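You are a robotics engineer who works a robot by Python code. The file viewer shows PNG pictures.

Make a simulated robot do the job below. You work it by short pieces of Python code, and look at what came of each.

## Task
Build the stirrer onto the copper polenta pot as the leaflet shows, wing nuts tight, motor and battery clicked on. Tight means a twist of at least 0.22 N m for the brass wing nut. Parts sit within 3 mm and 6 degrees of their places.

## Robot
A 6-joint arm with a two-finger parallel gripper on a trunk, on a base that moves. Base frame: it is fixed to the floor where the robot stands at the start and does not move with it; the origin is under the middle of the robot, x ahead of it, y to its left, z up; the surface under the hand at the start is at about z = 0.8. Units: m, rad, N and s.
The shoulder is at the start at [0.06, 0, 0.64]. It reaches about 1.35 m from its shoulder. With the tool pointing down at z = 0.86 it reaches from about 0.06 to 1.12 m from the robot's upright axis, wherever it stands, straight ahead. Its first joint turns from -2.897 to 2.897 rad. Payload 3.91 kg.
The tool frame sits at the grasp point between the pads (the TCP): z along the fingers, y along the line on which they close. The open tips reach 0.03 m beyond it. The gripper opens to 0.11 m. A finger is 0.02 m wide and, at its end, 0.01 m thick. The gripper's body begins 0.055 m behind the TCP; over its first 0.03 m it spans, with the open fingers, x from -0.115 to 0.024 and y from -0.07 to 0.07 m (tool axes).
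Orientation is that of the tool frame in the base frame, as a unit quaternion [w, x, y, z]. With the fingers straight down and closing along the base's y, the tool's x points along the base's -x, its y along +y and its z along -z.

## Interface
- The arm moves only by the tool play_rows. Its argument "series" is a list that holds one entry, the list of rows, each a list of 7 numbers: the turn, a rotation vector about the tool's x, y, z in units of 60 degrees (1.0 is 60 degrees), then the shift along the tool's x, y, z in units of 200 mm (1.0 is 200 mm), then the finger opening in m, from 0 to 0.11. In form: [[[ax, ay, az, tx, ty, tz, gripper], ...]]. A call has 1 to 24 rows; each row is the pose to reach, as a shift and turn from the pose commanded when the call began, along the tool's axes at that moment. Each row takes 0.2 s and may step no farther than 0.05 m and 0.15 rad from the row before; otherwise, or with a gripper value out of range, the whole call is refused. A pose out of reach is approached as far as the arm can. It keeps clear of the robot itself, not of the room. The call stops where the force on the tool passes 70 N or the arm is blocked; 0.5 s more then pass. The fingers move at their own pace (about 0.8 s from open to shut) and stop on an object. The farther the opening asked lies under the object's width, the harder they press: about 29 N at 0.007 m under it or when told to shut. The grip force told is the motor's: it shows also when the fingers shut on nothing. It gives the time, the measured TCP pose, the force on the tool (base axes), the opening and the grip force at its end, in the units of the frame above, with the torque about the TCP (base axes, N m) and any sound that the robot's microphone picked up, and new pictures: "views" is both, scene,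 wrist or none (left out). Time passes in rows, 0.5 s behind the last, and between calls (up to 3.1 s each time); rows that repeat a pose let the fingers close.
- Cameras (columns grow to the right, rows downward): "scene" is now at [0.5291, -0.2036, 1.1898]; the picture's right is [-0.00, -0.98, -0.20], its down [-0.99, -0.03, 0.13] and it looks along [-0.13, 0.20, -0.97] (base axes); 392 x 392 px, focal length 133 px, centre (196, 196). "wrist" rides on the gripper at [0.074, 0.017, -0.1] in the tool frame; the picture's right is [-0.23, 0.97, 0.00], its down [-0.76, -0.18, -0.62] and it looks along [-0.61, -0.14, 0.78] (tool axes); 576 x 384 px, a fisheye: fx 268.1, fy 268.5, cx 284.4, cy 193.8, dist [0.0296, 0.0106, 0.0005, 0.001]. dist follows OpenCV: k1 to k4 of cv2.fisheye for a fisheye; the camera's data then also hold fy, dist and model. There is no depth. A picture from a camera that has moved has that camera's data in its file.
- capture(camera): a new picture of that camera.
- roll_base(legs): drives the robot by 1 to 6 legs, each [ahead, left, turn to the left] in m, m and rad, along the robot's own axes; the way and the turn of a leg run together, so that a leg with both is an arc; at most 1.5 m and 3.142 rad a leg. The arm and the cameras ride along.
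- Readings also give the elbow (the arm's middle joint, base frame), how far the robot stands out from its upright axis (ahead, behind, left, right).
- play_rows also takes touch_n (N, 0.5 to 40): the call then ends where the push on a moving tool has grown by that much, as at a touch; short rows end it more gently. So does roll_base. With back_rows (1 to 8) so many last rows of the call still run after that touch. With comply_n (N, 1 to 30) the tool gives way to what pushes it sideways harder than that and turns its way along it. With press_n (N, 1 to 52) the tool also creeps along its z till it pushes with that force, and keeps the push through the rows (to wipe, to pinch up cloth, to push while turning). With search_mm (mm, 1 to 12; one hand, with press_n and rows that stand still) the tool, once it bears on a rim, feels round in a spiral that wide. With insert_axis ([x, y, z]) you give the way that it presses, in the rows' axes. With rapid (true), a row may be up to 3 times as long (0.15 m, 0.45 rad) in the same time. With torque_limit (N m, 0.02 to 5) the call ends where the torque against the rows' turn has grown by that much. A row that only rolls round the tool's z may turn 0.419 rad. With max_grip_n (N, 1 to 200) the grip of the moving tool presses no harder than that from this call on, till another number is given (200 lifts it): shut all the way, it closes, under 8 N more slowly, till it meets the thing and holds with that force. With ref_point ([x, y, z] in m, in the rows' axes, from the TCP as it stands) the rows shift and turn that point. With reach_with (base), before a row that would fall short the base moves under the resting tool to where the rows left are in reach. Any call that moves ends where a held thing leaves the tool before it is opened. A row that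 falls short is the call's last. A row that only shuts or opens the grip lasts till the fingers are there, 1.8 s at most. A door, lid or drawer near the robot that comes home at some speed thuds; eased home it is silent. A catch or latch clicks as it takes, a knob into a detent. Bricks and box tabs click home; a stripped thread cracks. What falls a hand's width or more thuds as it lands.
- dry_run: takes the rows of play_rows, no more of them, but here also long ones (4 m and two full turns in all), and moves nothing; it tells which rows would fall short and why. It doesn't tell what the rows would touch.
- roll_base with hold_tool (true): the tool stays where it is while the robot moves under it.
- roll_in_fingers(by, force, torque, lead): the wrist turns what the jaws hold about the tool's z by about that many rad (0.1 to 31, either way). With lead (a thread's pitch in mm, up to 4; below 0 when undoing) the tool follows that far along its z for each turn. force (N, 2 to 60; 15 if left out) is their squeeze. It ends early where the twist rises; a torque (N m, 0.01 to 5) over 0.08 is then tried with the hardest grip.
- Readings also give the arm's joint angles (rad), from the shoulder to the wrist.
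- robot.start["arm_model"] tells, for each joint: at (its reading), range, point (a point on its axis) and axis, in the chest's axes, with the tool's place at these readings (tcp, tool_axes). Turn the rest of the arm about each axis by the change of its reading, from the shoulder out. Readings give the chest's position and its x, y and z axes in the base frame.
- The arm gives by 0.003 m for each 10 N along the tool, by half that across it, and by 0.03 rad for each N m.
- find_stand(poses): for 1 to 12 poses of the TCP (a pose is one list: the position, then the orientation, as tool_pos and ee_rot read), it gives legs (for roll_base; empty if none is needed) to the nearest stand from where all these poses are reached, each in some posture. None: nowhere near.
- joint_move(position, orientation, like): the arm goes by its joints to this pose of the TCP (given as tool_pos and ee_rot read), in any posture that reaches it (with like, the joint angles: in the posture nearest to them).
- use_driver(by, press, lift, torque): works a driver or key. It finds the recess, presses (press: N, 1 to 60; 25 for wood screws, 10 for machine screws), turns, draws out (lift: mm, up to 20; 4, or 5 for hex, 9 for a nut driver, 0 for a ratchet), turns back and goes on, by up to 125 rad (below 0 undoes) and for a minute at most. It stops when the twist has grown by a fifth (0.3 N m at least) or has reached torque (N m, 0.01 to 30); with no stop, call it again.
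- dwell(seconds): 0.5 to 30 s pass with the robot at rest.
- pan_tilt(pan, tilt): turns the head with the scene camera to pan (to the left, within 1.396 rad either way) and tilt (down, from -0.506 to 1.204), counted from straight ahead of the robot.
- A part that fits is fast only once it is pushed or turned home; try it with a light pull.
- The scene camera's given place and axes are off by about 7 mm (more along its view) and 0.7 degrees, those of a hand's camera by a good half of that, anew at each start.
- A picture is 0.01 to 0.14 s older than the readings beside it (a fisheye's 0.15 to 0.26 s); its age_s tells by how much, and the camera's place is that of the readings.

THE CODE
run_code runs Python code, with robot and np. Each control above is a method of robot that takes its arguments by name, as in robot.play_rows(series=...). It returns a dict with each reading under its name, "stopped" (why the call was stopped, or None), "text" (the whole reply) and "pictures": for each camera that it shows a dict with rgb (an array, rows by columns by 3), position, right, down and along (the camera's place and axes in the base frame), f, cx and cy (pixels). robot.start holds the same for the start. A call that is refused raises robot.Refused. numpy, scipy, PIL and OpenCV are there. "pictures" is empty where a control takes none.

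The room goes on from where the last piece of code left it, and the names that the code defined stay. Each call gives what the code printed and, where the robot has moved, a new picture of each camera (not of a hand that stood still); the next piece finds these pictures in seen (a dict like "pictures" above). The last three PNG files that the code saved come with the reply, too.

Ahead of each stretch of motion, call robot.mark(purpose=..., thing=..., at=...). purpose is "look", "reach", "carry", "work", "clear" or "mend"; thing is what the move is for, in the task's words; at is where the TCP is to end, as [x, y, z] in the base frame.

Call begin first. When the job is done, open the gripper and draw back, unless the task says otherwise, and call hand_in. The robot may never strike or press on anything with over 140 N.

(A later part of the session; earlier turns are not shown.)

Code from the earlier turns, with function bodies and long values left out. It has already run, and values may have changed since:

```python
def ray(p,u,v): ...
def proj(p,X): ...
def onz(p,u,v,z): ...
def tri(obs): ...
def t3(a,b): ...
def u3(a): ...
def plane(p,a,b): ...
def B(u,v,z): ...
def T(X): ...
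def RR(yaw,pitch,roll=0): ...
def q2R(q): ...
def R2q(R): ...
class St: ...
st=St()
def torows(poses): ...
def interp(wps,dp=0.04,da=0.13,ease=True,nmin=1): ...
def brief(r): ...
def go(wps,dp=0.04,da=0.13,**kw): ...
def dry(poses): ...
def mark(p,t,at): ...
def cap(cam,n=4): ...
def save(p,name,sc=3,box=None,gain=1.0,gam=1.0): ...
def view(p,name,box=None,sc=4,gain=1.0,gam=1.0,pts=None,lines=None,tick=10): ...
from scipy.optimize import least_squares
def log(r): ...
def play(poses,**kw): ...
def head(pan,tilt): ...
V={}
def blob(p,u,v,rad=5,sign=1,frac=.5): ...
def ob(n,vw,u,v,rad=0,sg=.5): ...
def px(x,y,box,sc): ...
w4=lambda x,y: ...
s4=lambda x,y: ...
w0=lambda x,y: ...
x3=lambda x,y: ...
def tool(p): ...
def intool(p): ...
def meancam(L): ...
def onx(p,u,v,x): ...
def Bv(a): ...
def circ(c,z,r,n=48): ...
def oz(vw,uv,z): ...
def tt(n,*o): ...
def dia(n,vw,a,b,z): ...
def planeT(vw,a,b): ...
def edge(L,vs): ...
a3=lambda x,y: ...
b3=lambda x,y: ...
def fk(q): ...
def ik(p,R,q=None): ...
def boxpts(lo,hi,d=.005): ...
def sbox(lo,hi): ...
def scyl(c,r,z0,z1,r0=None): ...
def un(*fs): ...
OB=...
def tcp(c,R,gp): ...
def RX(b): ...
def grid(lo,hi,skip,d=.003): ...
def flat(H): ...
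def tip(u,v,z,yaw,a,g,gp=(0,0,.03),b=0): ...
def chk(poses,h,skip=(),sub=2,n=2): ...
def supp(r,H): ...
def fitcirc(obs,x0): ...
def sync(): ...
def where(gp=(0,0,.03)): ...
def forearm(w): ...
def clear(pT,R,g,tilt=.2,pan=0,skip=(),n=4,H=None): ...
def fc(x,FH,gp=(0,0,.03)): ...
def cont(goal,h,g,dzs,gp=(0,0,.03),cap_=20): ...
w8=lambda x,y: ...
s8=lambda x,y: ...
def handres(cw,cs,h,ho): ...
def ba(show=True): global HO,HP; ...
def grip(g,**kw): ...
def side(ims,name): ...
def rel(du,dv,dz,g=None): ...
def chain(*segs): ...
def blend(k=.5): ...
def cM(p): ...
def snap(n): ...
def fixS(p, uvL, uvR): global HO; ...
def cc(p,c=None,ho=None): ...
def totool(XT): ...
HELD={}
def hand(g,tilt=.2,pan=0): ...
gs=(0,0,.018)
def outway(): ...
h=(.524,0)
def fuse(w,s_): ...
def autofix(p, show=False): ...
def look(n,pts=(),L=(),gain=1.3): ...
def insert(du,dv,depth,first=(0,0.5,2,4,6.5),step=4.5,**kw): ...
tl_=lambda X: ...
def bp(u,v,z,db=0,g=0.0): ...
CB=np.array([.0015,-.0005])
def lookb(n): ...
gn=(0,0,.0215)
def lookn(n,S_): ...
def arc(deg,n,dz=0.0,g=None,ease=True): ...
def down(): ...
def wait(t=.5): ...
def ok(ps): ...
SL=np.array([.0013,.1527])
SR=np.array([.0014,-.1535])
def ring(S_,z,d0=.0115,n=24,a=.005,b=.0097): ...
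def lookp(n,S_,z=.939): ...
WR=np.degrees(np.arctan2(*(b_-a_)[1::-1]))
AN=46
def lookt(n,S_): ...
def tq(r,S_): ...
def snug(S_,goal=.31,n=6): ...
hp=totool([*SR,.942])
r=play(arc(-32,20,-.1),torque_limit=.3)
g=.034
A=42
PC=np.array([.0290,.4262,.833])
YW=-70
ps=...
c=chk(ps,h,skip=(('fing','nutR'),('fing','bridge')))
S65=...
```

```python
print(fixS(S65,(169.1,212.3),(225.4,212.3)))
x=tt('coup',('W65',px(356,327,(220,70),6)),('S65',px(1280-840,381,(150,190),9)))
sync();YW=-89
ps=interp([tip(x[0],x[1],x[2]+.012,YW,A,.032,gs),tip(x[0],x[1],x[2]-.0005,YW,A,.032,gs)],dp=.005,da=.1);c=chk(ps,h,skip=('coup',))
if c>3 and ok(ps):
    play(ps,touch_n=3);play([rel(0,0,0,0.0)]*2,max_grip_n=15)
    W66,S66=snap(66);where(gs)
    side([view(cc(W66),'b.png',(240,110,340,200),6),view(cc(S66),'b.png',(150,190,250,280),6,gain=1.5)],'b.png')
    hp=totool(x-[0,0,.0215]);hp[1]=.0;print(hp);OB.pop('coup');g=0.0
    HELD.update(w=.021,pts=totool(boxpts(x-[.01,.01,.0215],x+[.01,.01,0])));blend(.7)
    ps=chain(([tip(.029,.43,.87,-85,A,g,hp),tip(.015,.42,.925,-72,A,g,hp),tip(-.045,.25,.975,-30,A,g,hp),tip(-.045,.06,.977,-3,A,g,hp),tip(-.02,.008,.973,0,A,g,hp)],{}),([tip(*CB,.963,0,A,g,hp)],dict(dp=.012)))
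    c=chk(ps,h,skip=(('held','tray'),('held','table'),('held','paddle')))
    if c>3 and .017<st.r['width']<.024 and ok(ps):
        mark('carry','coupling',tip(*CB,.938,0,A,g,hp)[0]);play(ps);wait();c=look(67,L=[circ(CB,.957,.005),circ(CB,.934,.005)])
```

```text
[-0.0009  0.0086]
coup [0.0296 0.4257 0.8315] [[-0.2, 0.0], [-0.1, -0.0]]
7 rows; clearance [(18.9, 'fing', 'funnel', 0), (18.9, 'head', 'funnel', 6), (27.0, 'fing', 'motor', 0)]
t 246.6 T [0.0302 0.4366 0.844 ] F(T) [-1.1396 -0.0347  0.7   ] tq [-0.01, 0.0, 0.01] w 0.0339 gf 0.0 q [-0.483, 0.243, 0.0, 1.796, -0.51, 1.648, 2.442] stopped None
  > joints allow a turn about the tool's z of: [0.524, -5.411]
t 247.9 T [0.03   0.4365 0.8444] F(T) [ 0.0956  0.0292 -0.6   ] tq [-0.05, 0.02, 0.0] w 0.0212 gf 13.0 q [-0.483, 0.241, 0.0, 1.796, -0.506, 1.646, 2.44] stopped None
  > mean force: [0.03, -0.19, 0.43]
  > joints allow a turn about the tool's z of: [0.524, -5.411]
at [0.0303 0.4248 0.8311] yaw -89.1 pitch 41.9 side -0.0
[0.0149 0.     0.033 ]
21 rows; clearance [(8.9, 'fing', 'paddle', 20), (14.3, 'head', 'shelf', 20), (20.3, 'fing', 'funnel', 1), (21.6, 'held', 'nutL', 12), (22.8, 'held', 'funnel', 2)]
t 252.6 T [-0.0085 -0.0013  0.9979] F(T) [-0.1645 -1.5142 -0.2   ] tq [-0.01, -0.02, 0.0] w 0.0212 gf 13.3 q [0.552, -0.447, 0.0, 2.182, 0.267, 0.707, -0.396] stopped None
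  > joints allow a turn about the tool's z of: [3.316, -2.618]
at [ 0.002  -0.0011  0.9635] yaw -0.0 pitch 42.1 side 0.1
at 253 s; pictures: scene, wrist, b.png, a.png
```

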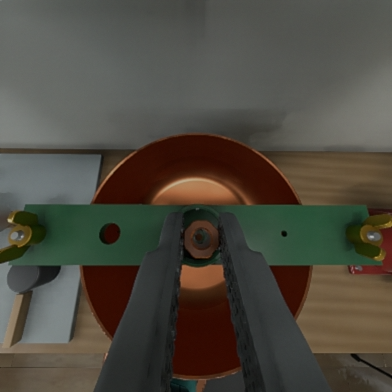

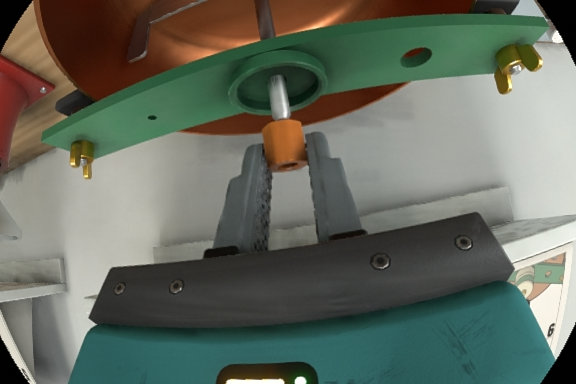

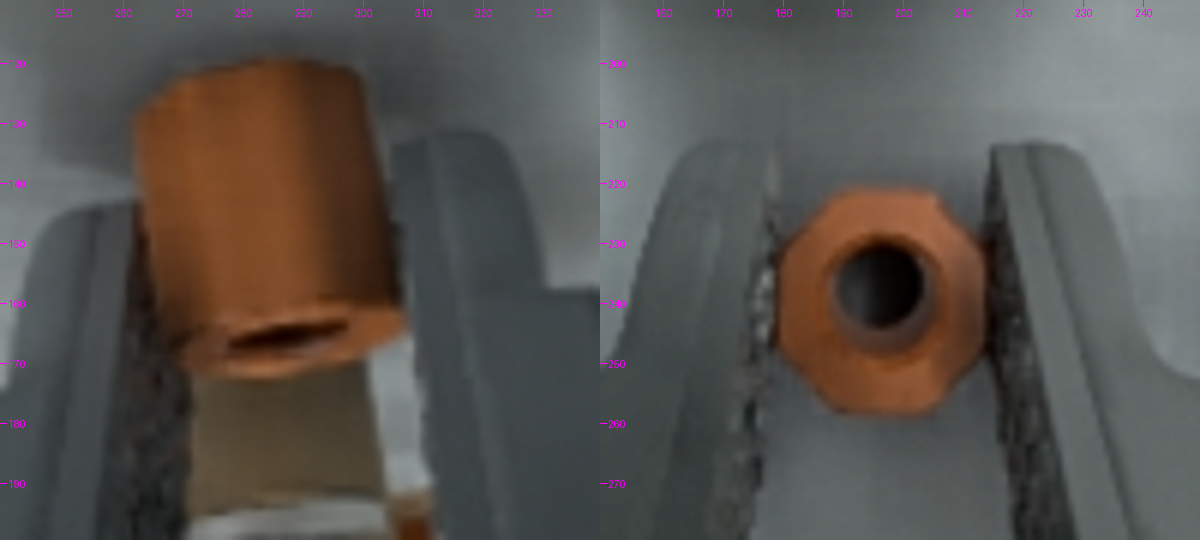

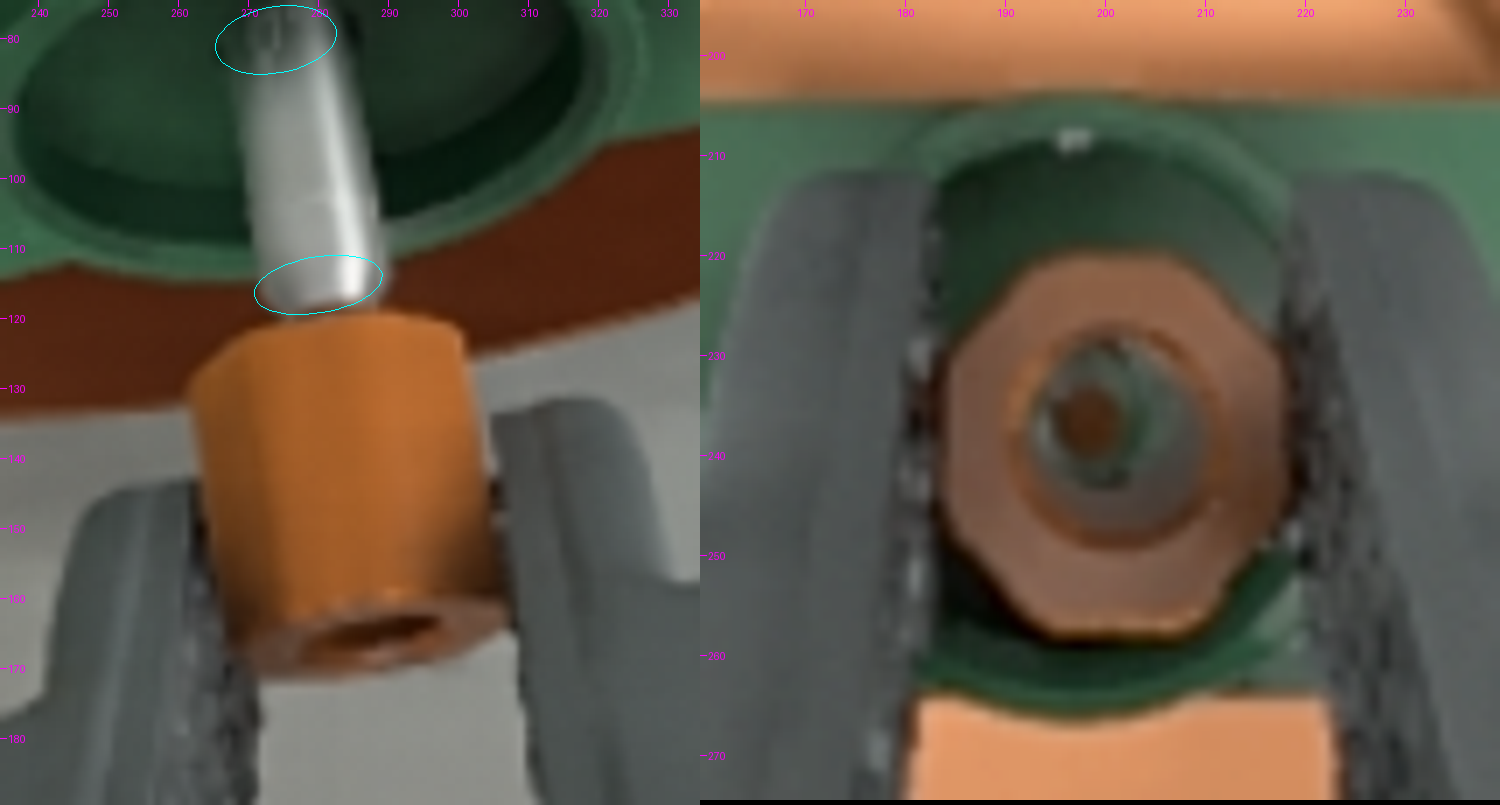

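```python
sync();r=insert(-.4,.9,24.5,first=(0,1,3,5,7.5),step=4,touch_n=4);c=look(68)
```

```text
t 255.8 T [-0.0098 -0.001   0.9737] F(T) [ 0.0134 -0.7279  0.1   ] tq [0.0, -0.01, 0.02] w 0.0212 gf 13.2 q [0.55, -0.443, 0.0, 2.224, 0.279, 0.661, -0.412] stopped None
  > joints allow a turn about the tool's z of: [3.316, -2.618]
at [ 0.0015 -0.0007  0.9395] yaw -0.0 pitch 42.1 side 0.1
at 256 s; pictures: scene, wrist, a.png
```

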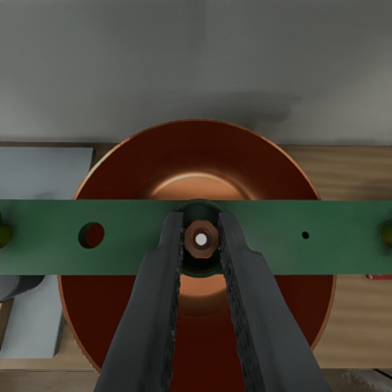

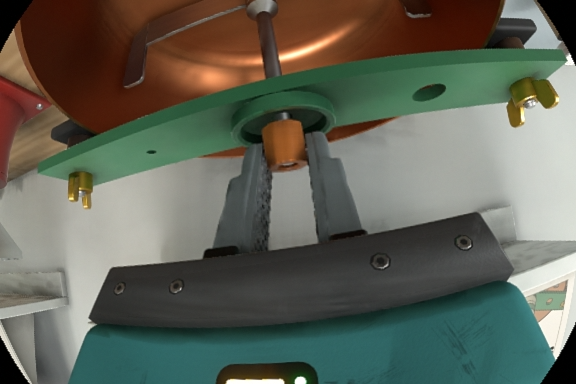

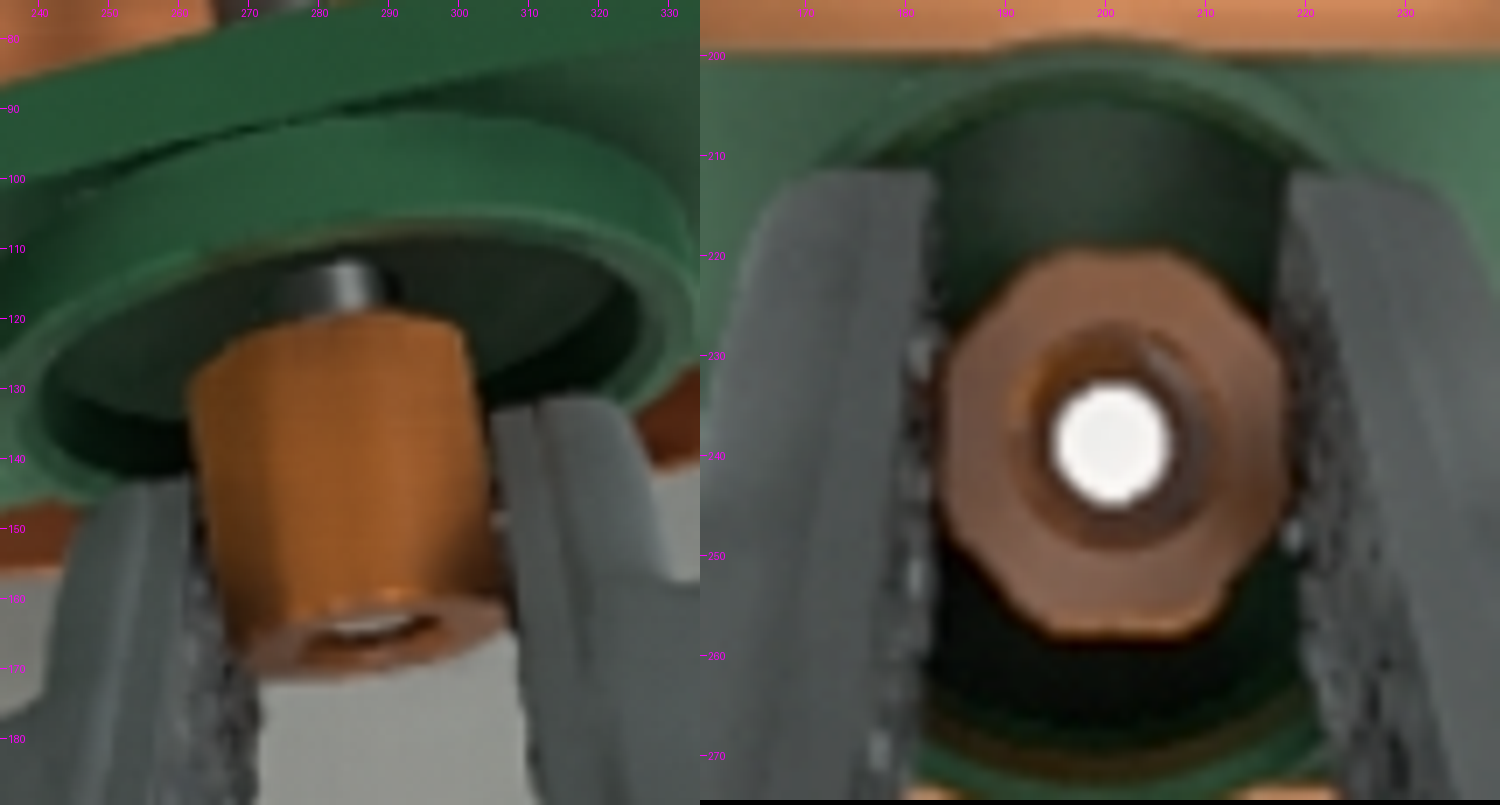

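```python
HELD.clear();blend(.7);g=.03;AM_=45;gm=(0,0,.012);PM=np.array([-.0583,.4130])
ps=[rel(0,0,0,g)];st.g=g
ps+=chain(([tip(-.025,0,.985,0,A,g,gs)],dict(dp=.02,ease=False)),([tip(-.07,.06,.985,0,44,.045,gs),tip(-.11,.33,.945,0,AM_,.075,gm),tip(-.112,PM[1],.895,0,AM_,.075,gm)],{}),([tip(-.095,PM[1],.877,0,AM_,.075,gm)],dict(dp=.025)))
c=chk(ps,h,skip=(('fing','bridge'),))
if c>3 and ok(ps):
    mark('clear','coupling',ps[2][0]);play(ps[:1]*2,quiet=True);W69,S69=snap(69);view(cc(W69),'b.png',(225,85,345,190),6,lines=[circ(CB,z,.0107) for z in(.934,.955)])
    mark('reach','motor',tip(*PM,.858,0,AM_,g,gm)[0]);play(ps[1:]);wait()
    W70,S70=snap(70);where(gm);L=[circ(PM,z,r_) for z,r_ in((.811,.022),(.822,.0293),(.878,.0293),(.889,.0078))]
    side([view(cc(W70),'a.png',(180,20,400,250),3.5,lines=L),view(cc(S70),'a.png',(100,40,300,270),3.5,gain=1.3,lines=L)],'a.png')
```

```text
18 rows; clearance [(9.0, 'fing', 'paddle', 1), (11.6, 'fing', 'motor', 17), (17.3, 'head', 'shelf', 0), (42.6, 'fing', 'pot', 7), (45.9, 'fing', 'nutL', 6)]
t 260.4 T [-0.1038  0.4125  0.8835] F(T) [ 0.279  -0.2284 -0.2   ] tq [0.01, 0.01, -0.01] w 0.0754 gf 0.1 q [-0.688, -0.278, 0.0, 2.292, -0.902, 0.853, 1.508] stopped None
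  > joints allow a turn about the tool's z of: [1.396, -4.538]
at [-0.0956  0.4128  0.8754] yaw 0.1 pitch 45.2 side -0.1
at 261 s; pictures: scene, wrist, b.png, a.png
```

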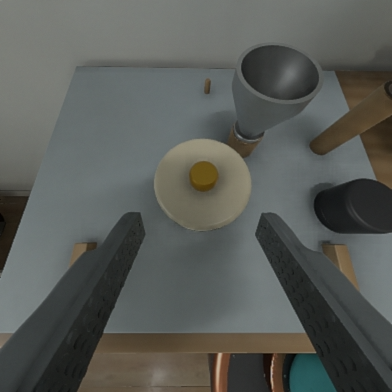

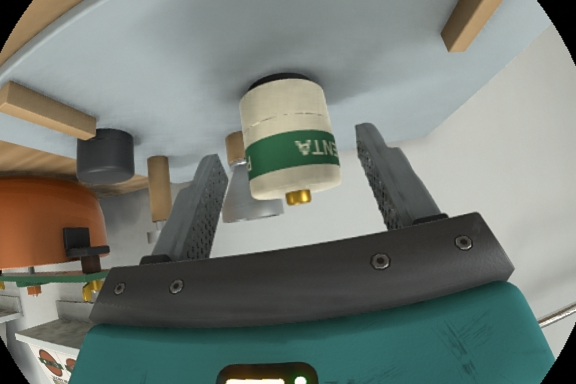

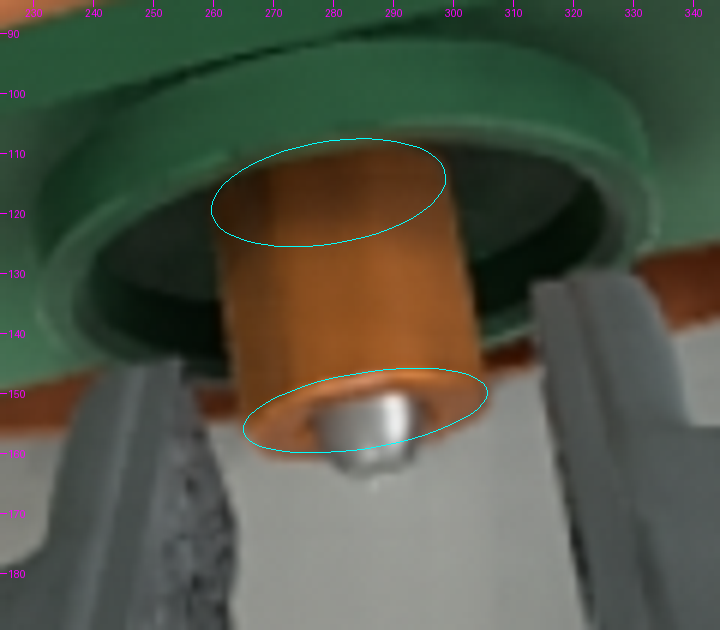

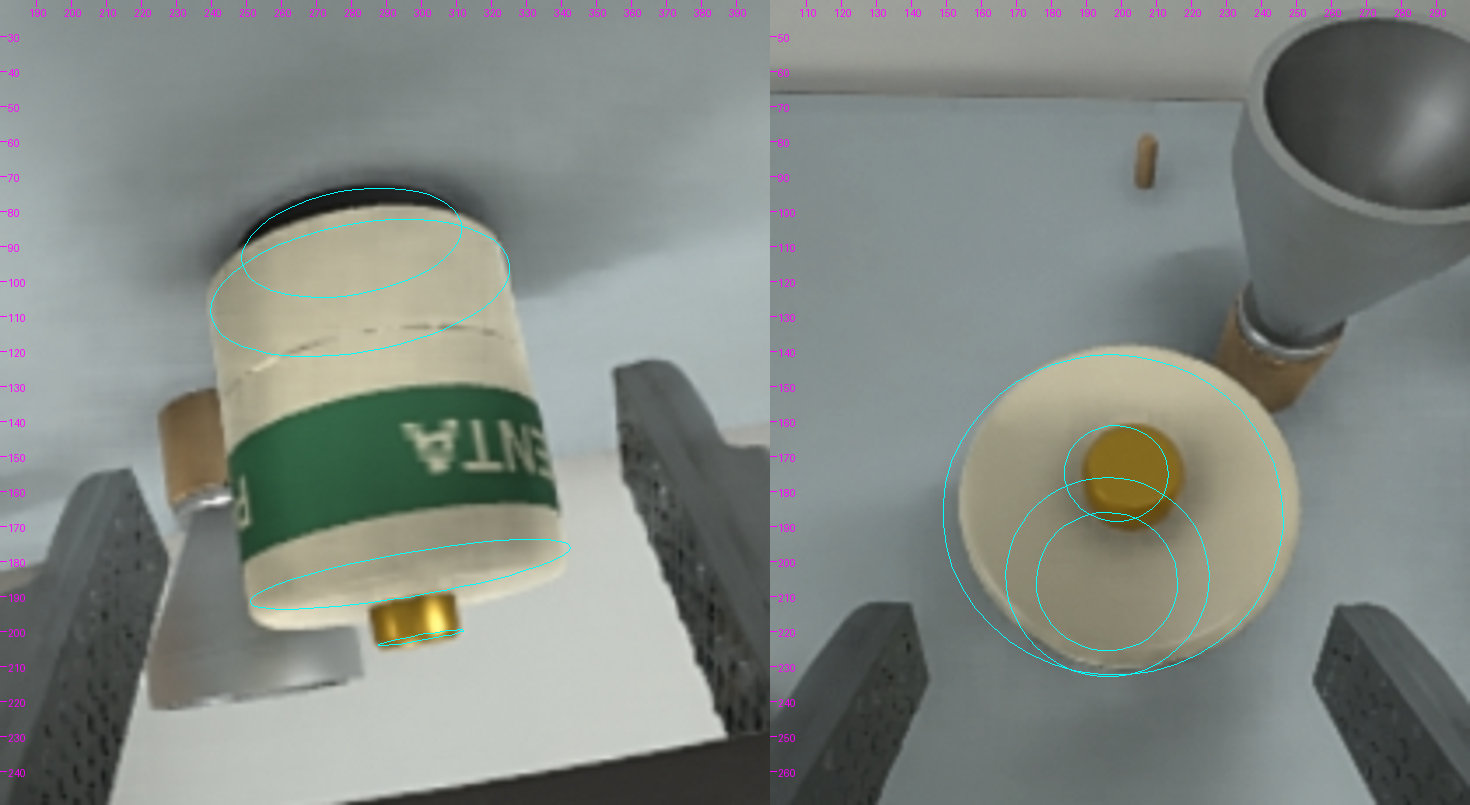

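```python
print(fixS(S70,(140.2,211.6),(261.3,212.3)))
x=tt('motor pin',('W70',px(416,643,(180,20),3.5)),('S70',px(1134-770,470,(100,40),3.5)))
sync();OB['coup']=scyl(CB,.011,.934,.956)
a=tip(x[0],x[1],.858,0,AM_,.07,gm);ps=interp([a],dp=.018);chk(ps,h,skip=(('fing','motor'),))
play(ps+[(a[0],a[1],0.0)]*2,max_grip_n=200);W71,S71=snap(71);where(gm)
hp=totool([x[0],x[1],.8108]);hp[1]=0;print(hp);OB.pop('motor');g=0.0
t_=np.linspace(0,6.28,30);HELD.update(w=.058,pts=totool(np.concatenate([np.c_[x[0]+r_*np.cos(t_),x[1]+r_*np.sin(t_),np.full(30,z)] for r_,z in((.022,.811),(.0293,.82),(.0293,.85),(.0293,.88),(.008,.89))])));blend(.7)
ps=chain(([tip(-.062,.412,.86,0,AM_,g,hp),tip(-.075,.38,.925,0,AM_,g,hp),tip(-.075,.2,.96,0,AM_,g,hp),tip(-.06,.04,.972,0,AM_,g,hp),tip(-.03,.005,.972,0,AM_,g,hp)],dict(dp=.036)),([tip(*CB,.969,0,AM_,g,hp),tip(*CB,.963,0,AM_,g,hp)],dict(dp=.015)))
c=chk(ps,h,skip=(('held','tray'),('held','table')))
def lookm(n):
    w,s_=snap(n);c=where(hp);L=[circ(c,c[2]+z,r_) for z,r_ in((0,.022),(.0785,.0078))]+[circ(CB,.943,.0267),circ(CB,.943,.0228)]
    side([view(cc(w),'a.png',(205,45,365,235),4.5,lines=L),view(cc(s_),'a.png',(120,150,280,330),4.5,gain=1.2)],'a.png');return c
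if c>3 and .055<st.r['width']<.06 and ok(ps):
    mark('carry','motor',tip(*CB,.934,0,AM_,g,hp)[0]);play(ps);wait();lookm(72)
    side([view(cc(W71),'b.png',(205,45,365,235),3),view(cc(W72),'b.png',(205,45,365,235),3),view(cc(S71),'b.png',(120,150,280,330),3)],'b.png')
```

```text
[-0.0022 -0.0041]
motor pin [-0.0594  0.4121  0.8898] [[0.2, -0.0], [0.3, 0.0]]
4 rows; clearance [(29.7, 'fing', 'funnel', 3), (31.0, 'body', 'motor', 3), (42.4, 'head', 'motor', 2)]
t 262.7 T [-0.066   0.4123  0.867 ] F(T) [0.3984 0.7492 0.7   ] tq [0.0, -0.01, 0.01] w 0.0573 gf 29.2 q [-0.613, -0.225, 0.0, 2.283, -0.923, 0.773, 1.492] stopped None
  > mean force: [0.81, 0.63, 0.7]
  > joints allow a turn about the tool's z of: [1.396, -4.363]
at [-0.0581  0.4125  0.8582] yaw 0.3 pitch 44.9 side -0.2
[0.0344 0.     0.0447]
20 rows; clearance [(10.0, 'held', 'paddle', 17), (12.9, 'held', 'coup', 19), (26.6, 'held', 'nutL', 10), (27.5, 'fing', 'funnel', 0), (31.1, 'held', 'bridge', 14)]
t 267.1 T [-0.0063 -0.0012  1.0206] F(T) [ 0.1754 -0.5738 -3.1   ] tq [0.01, 0.0, 0.01] w 0.0573 gf 29.2 q [0.553, -0.459, 0.0, 2.162, 0.283, 0.688, -0.403] stopped None
  > joints allow a turn about the tool's z of: [3.316, -2.618]
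at [ 0.0006 -0.0011  0.9643] yaw -0.1 pitch 45.1 side -0.0
Traceback (most recent call last):
  File "code97", line 16, in <module>
    side([view(cc(W71),'b.png',(205,45,365,235),3),view(cc(W72),'b.png',(205,45,365,235),3),view(cc(S71),'b.png',(120,150,280,330),3)],'b.png')
                                                           ^^^
NameError: name 'W72' is not defined
at 268 s; pictures: scene, wrist, a.png, b.png
```

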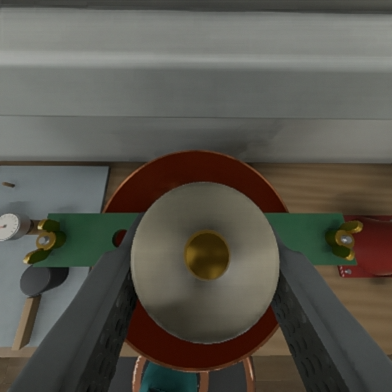

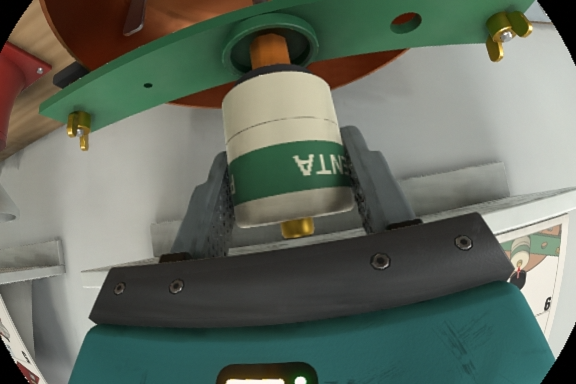

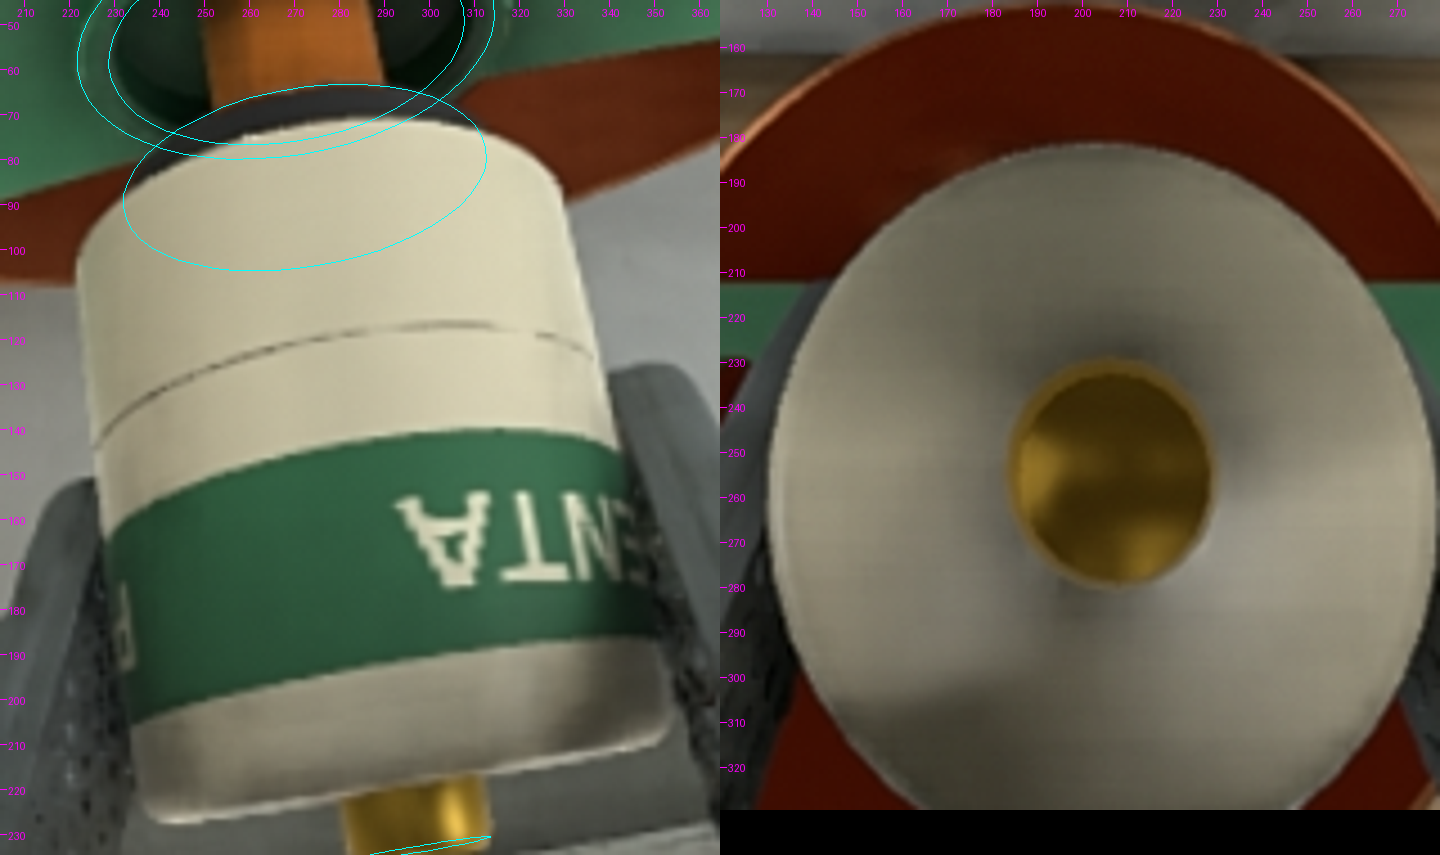

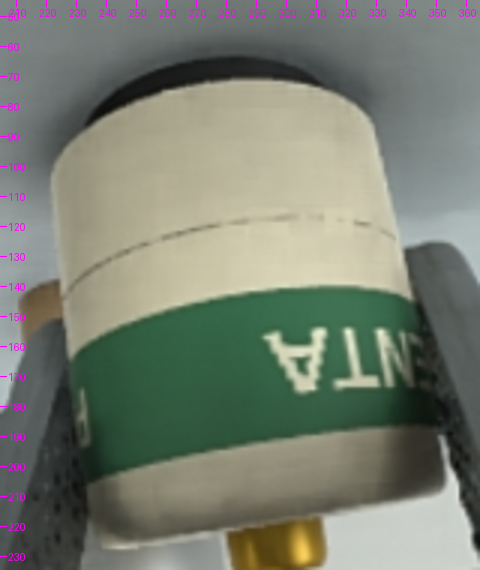

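```python
S72=V['S72']
def fixP(p,L):
    f=lambda o:np.concatenate([proj(cc(dict(p,hg=0),None,np.array([o])),Bv(X))-uv for X,uv in L])
    o=least_squares(f,[0,0],x_scale=.01);p['ho']=o.x;print(o.x,o.fun)
fixP(S72,[([*SL,.949],(41.8,240.5)),([*SR,.949],(345.3,239.8))])
print(oz('S72',(206.7,255.7),.9643+.079),oz('S72',(204.8,262),.9643+.068),T(cc(S72)['position']))
L=[circ(SL,.949,.003),circ(SR,.949,.003),Bv([[CB[0]+.028,v,.934] for v in np.linspace(-.17,.17,9)]),Bv([[CB[0]-.028,v,.934] for v in np.linspace(-.17,.17,9)]),circ([.0006,-.0011],1.0433,.007),circ([.0006,-.0011],1.031,.029)]
view(cc(S72),'a.png',(10,170,380,350),4.5,gain=1.5,lines=L)
```

```text
[-0.0013  0.0038] [-0.7567 -0.0182  0.818  -0.1423]
[ 0.0018 -0.0022  1.0433] [-0.0022 -0.0024  1.0323] [0.0091 0.0018 1.089 ]
at 268 s; pictures: a.png
```

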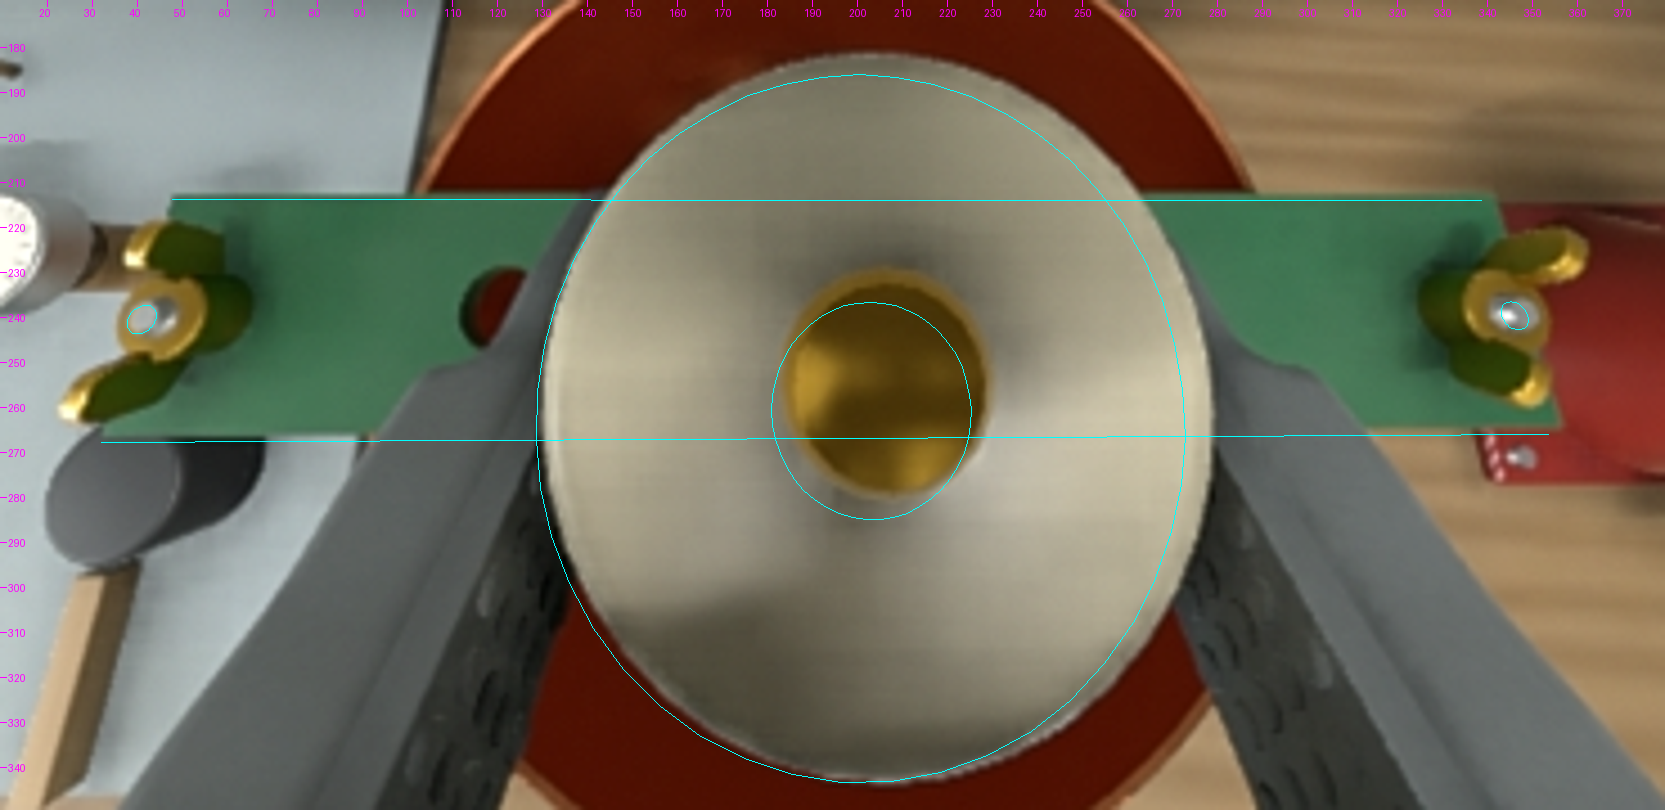

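```python
sync();r=insert(1.0,1.0,32,first=(0,1,3,6,9),step=3,touch_n=6);c=lookm(73)
```

```text
t 270.9 T [-0.0069  0.0005  0.9915] F(T) [-2.2501 -0.1651 -6.8   ] tq [0.02, -0.03, 0.05] w 0.0573 gf 28.8 q [0.548, -0.454, 0.0, 2.213, 0.297, 0.634, -0.419] stopped stopped in row 13: the force on the tool changed by as much as was asked; the commanded pose now lies on the row's line, as far along as the tool got
  > joints allow a turn about the tool's z of: [3.316, -2.618]
  > heard: snap
  > stopped in row 13: the force on the tool changed by as much as was asked; the commanded pose now lies on the row's line, as far along as the tool got
at [0.0007 0.0001 0.9352] yaw -0.2 pitch 45.1 side -0.1
at 271 s; pictures: scene, wrist, a.png
```

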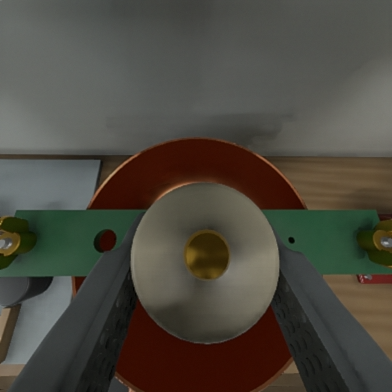

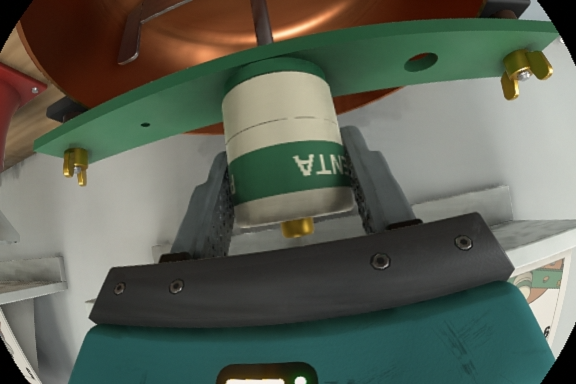

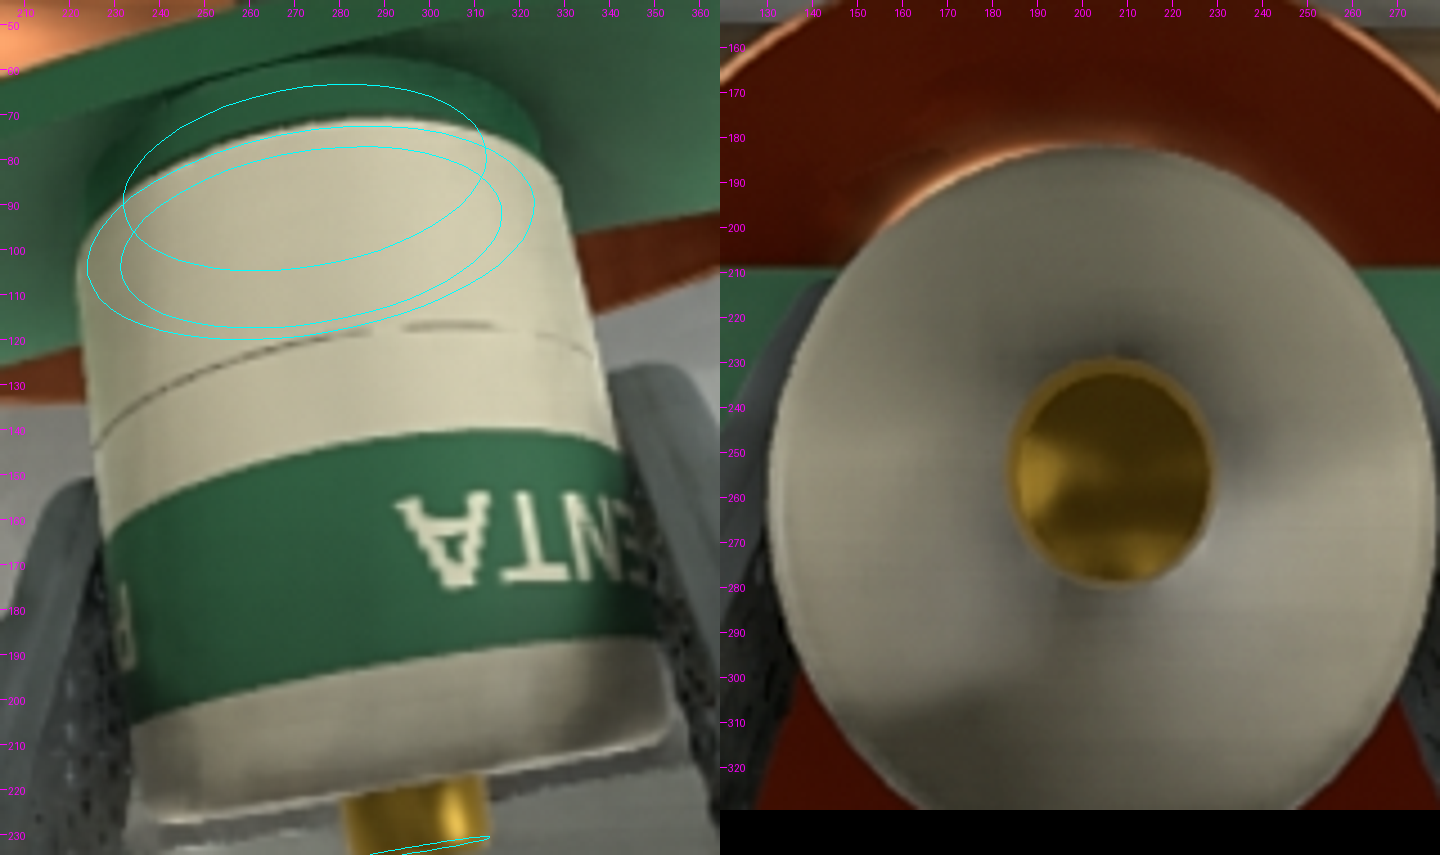

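```python
mark('work','motor',st.p);sync()
r=play([rel(-.3,0,-z) for z in(1,2,3,4,5,6)],touch_n=15);where(hp)
r=play([rel(0,0,z) for z in(1,2,3,4,4,4)],touch_n=12);c=lookm(74)
```

```text
t 272.3 T [-0.0071  0.0006  0.9914] F(T) [ 2.7045 -0.6371  9.1   ] tq [-0.02, -0.04, 0.05] w 0.0573 gf 29.2 q [0.548, -0.456, 0.0, 2.215, 0.302, 0.63, -0.424] stopped None
  > joints allow a turn about the tool's z of: [3.316, -2.443]
at [0.0004 0.0006 0.9355] yaw -0.2 pitch 45.2 side 0.1
t 273.7 T [-0.0072  0.0005  0.9914] F(T) [ 4.2187 -0.8016  2.4   ] tq [-0.03, -0.11, 0.06] w 0.0573 gf 28.8 q [0.55, -0.456, 0.0, 2.217, 0.304, 0.628, -0.426] stopped None
  > mean force: [3.58, -1.83, 2.25]
  > joints allow a turn about the tool's z of: [3.316, -2.618]
at [0.0007 0.0003 0.9352] yaw -0.1 pitch 45.3 side -0.1
at 274 s; pictures: scene, wrist, a.png
```

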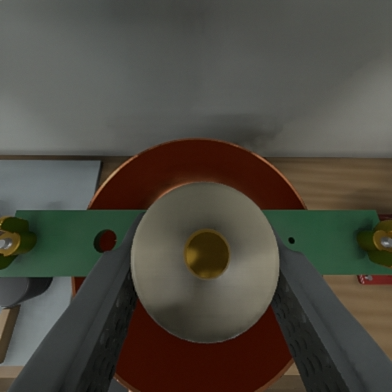

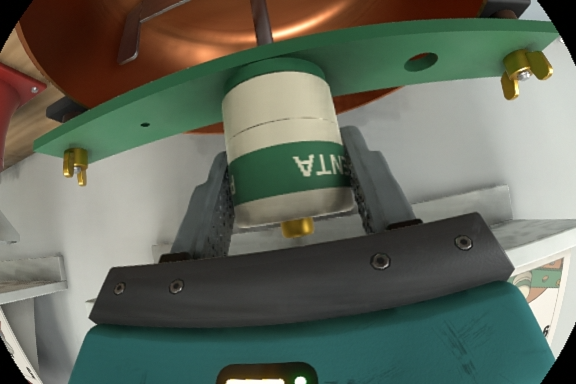

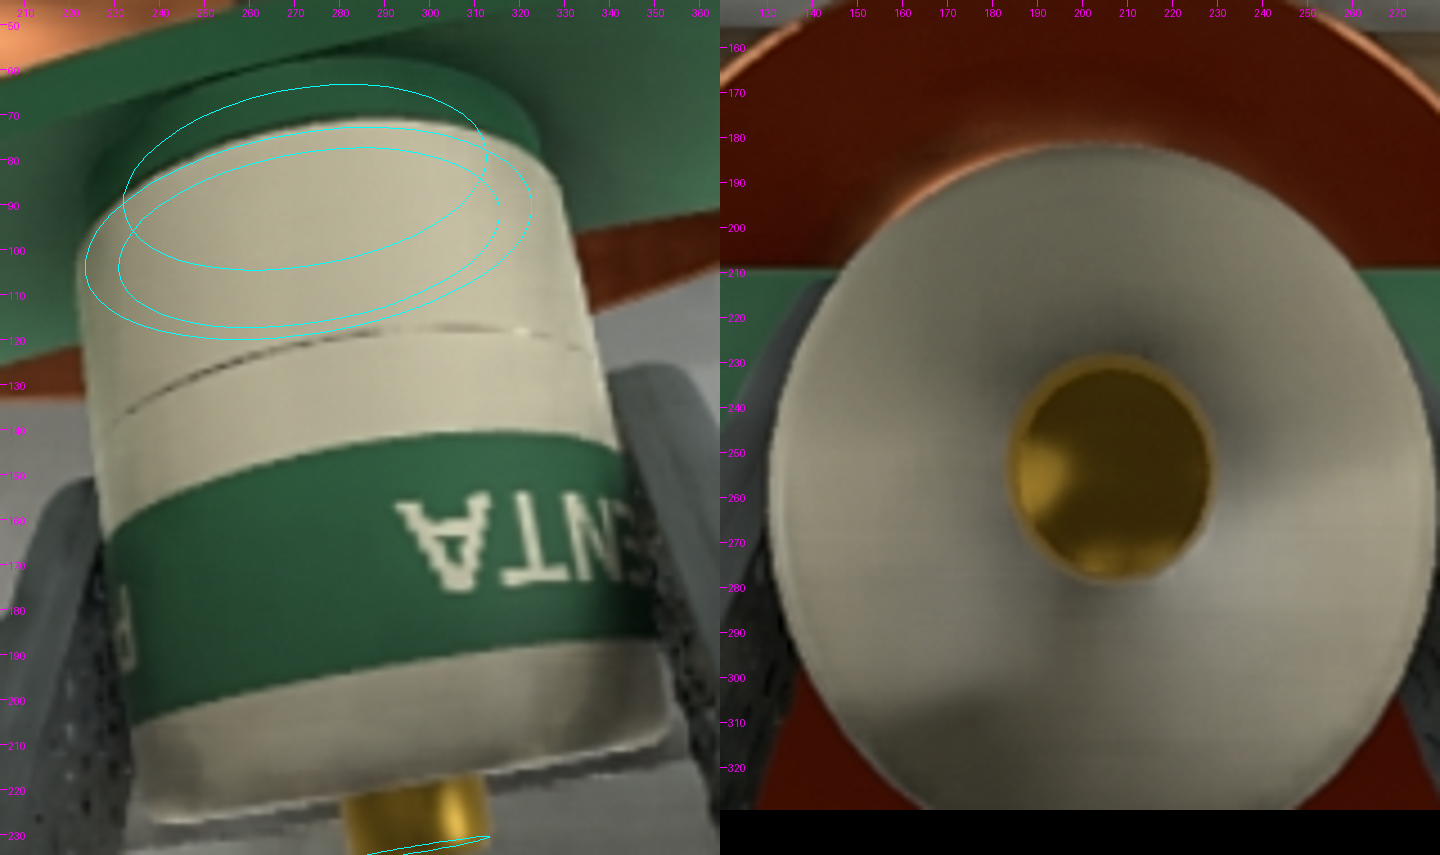

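```python
r=play([rel(0,0,z) for z in(1.5,3,4,5,5,5,5)],touch_n=13);c=lookm(75)
```

```text
t 275.3 T [-0.0078  0.      0.9936] F(T) [-0.0506  0.5074 -3.5   ] tq [0.02, 0.03, -0.03] w 0.0575 gf 29.9 q [0.548, -0.457, 0.0, 2.206, 0.295, 0.642, -0.417] stopped None
  > mean force: [-0.13, -0.14, -5.93]
  > joints allow a turn about the tool's z of: [3.316, -2.618]
  > heard: pop
at [0.     0.0004 0.9385] yaw -0.0 pitch 45.0 side -0.0
at 275 s; pictures: scene, wrist, a.png
```

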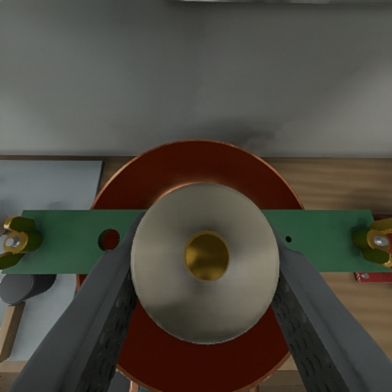

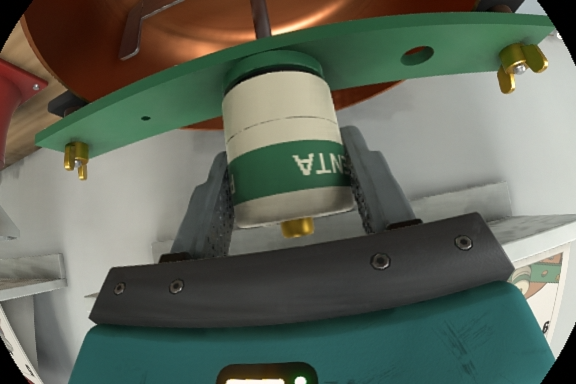

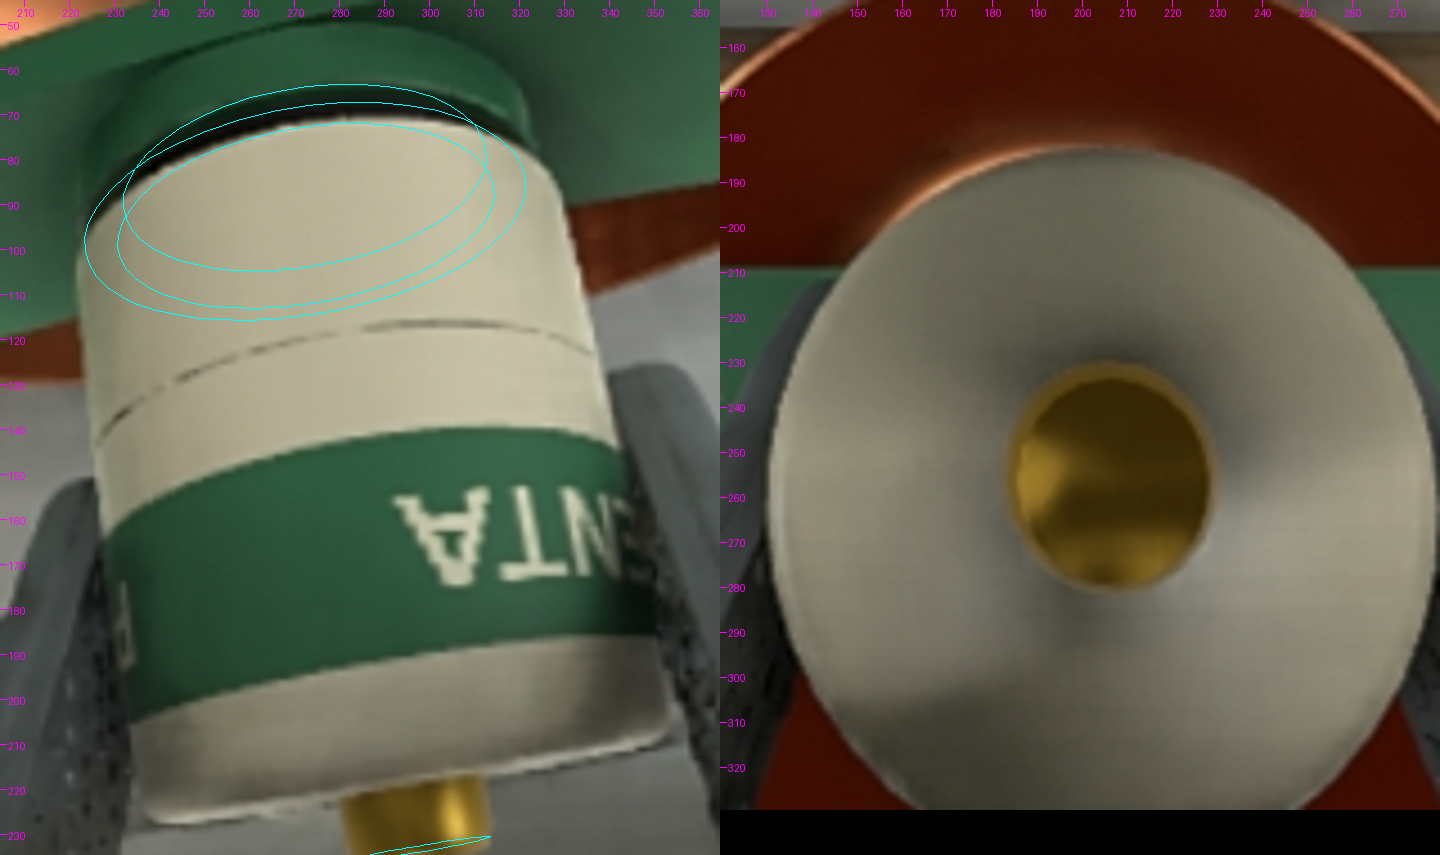

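```python
mark('work','motor',tip(*CB,.935,0,AM_,g,hp)[0])
r=play([rel(.5,-.3,z) for z in(4,10,13)]);where(hp)
r=play([rel(0,0,-z) for z in(3,6,9,12,14,16,17.5,19,20.5,22,23,23,23)],touch_n=28);c=lookm(76)
```

```text
t 276.3 T [-0.0065 -0.0001  1.0065] F(T) [ 0.5074  0.0506 -2.6   ] tq [0.0, 0.03, -0.01] w 0.0575 gf 29.1 q [0.55, -0.457, 0.0, 2.185, 0.288, 0.665, -0.408] stopped None
  > joints allow a turn about the tool's z of: [3.316, -2.618]
at [ 0.0007 -0.      0.9506] yaw -0.1 pitch 44.8 side 0.1
t 279.1 T [-0.0066 -0.0004  0.9904] F(T) [ 3.6212 -1.9254 13.3   ] tq [-0.01, -0.14, 0.02] w 0.0572 gf 28.6 q [0.55, -0.456, 0.0, 2.217, 0.307, 0.625, -0.429] stopped None
  > mean force: [2.9, -2.25, 13.13]
  > joints allow a turn about the tool's z of: [3.316, -2.443]
  > heard: snap
at [ 0.0008 -0.      0.9347] yaw -0.2 pitch 45.5 side 0.1
at 279 s; pictures: scene, wrist, a.png
```

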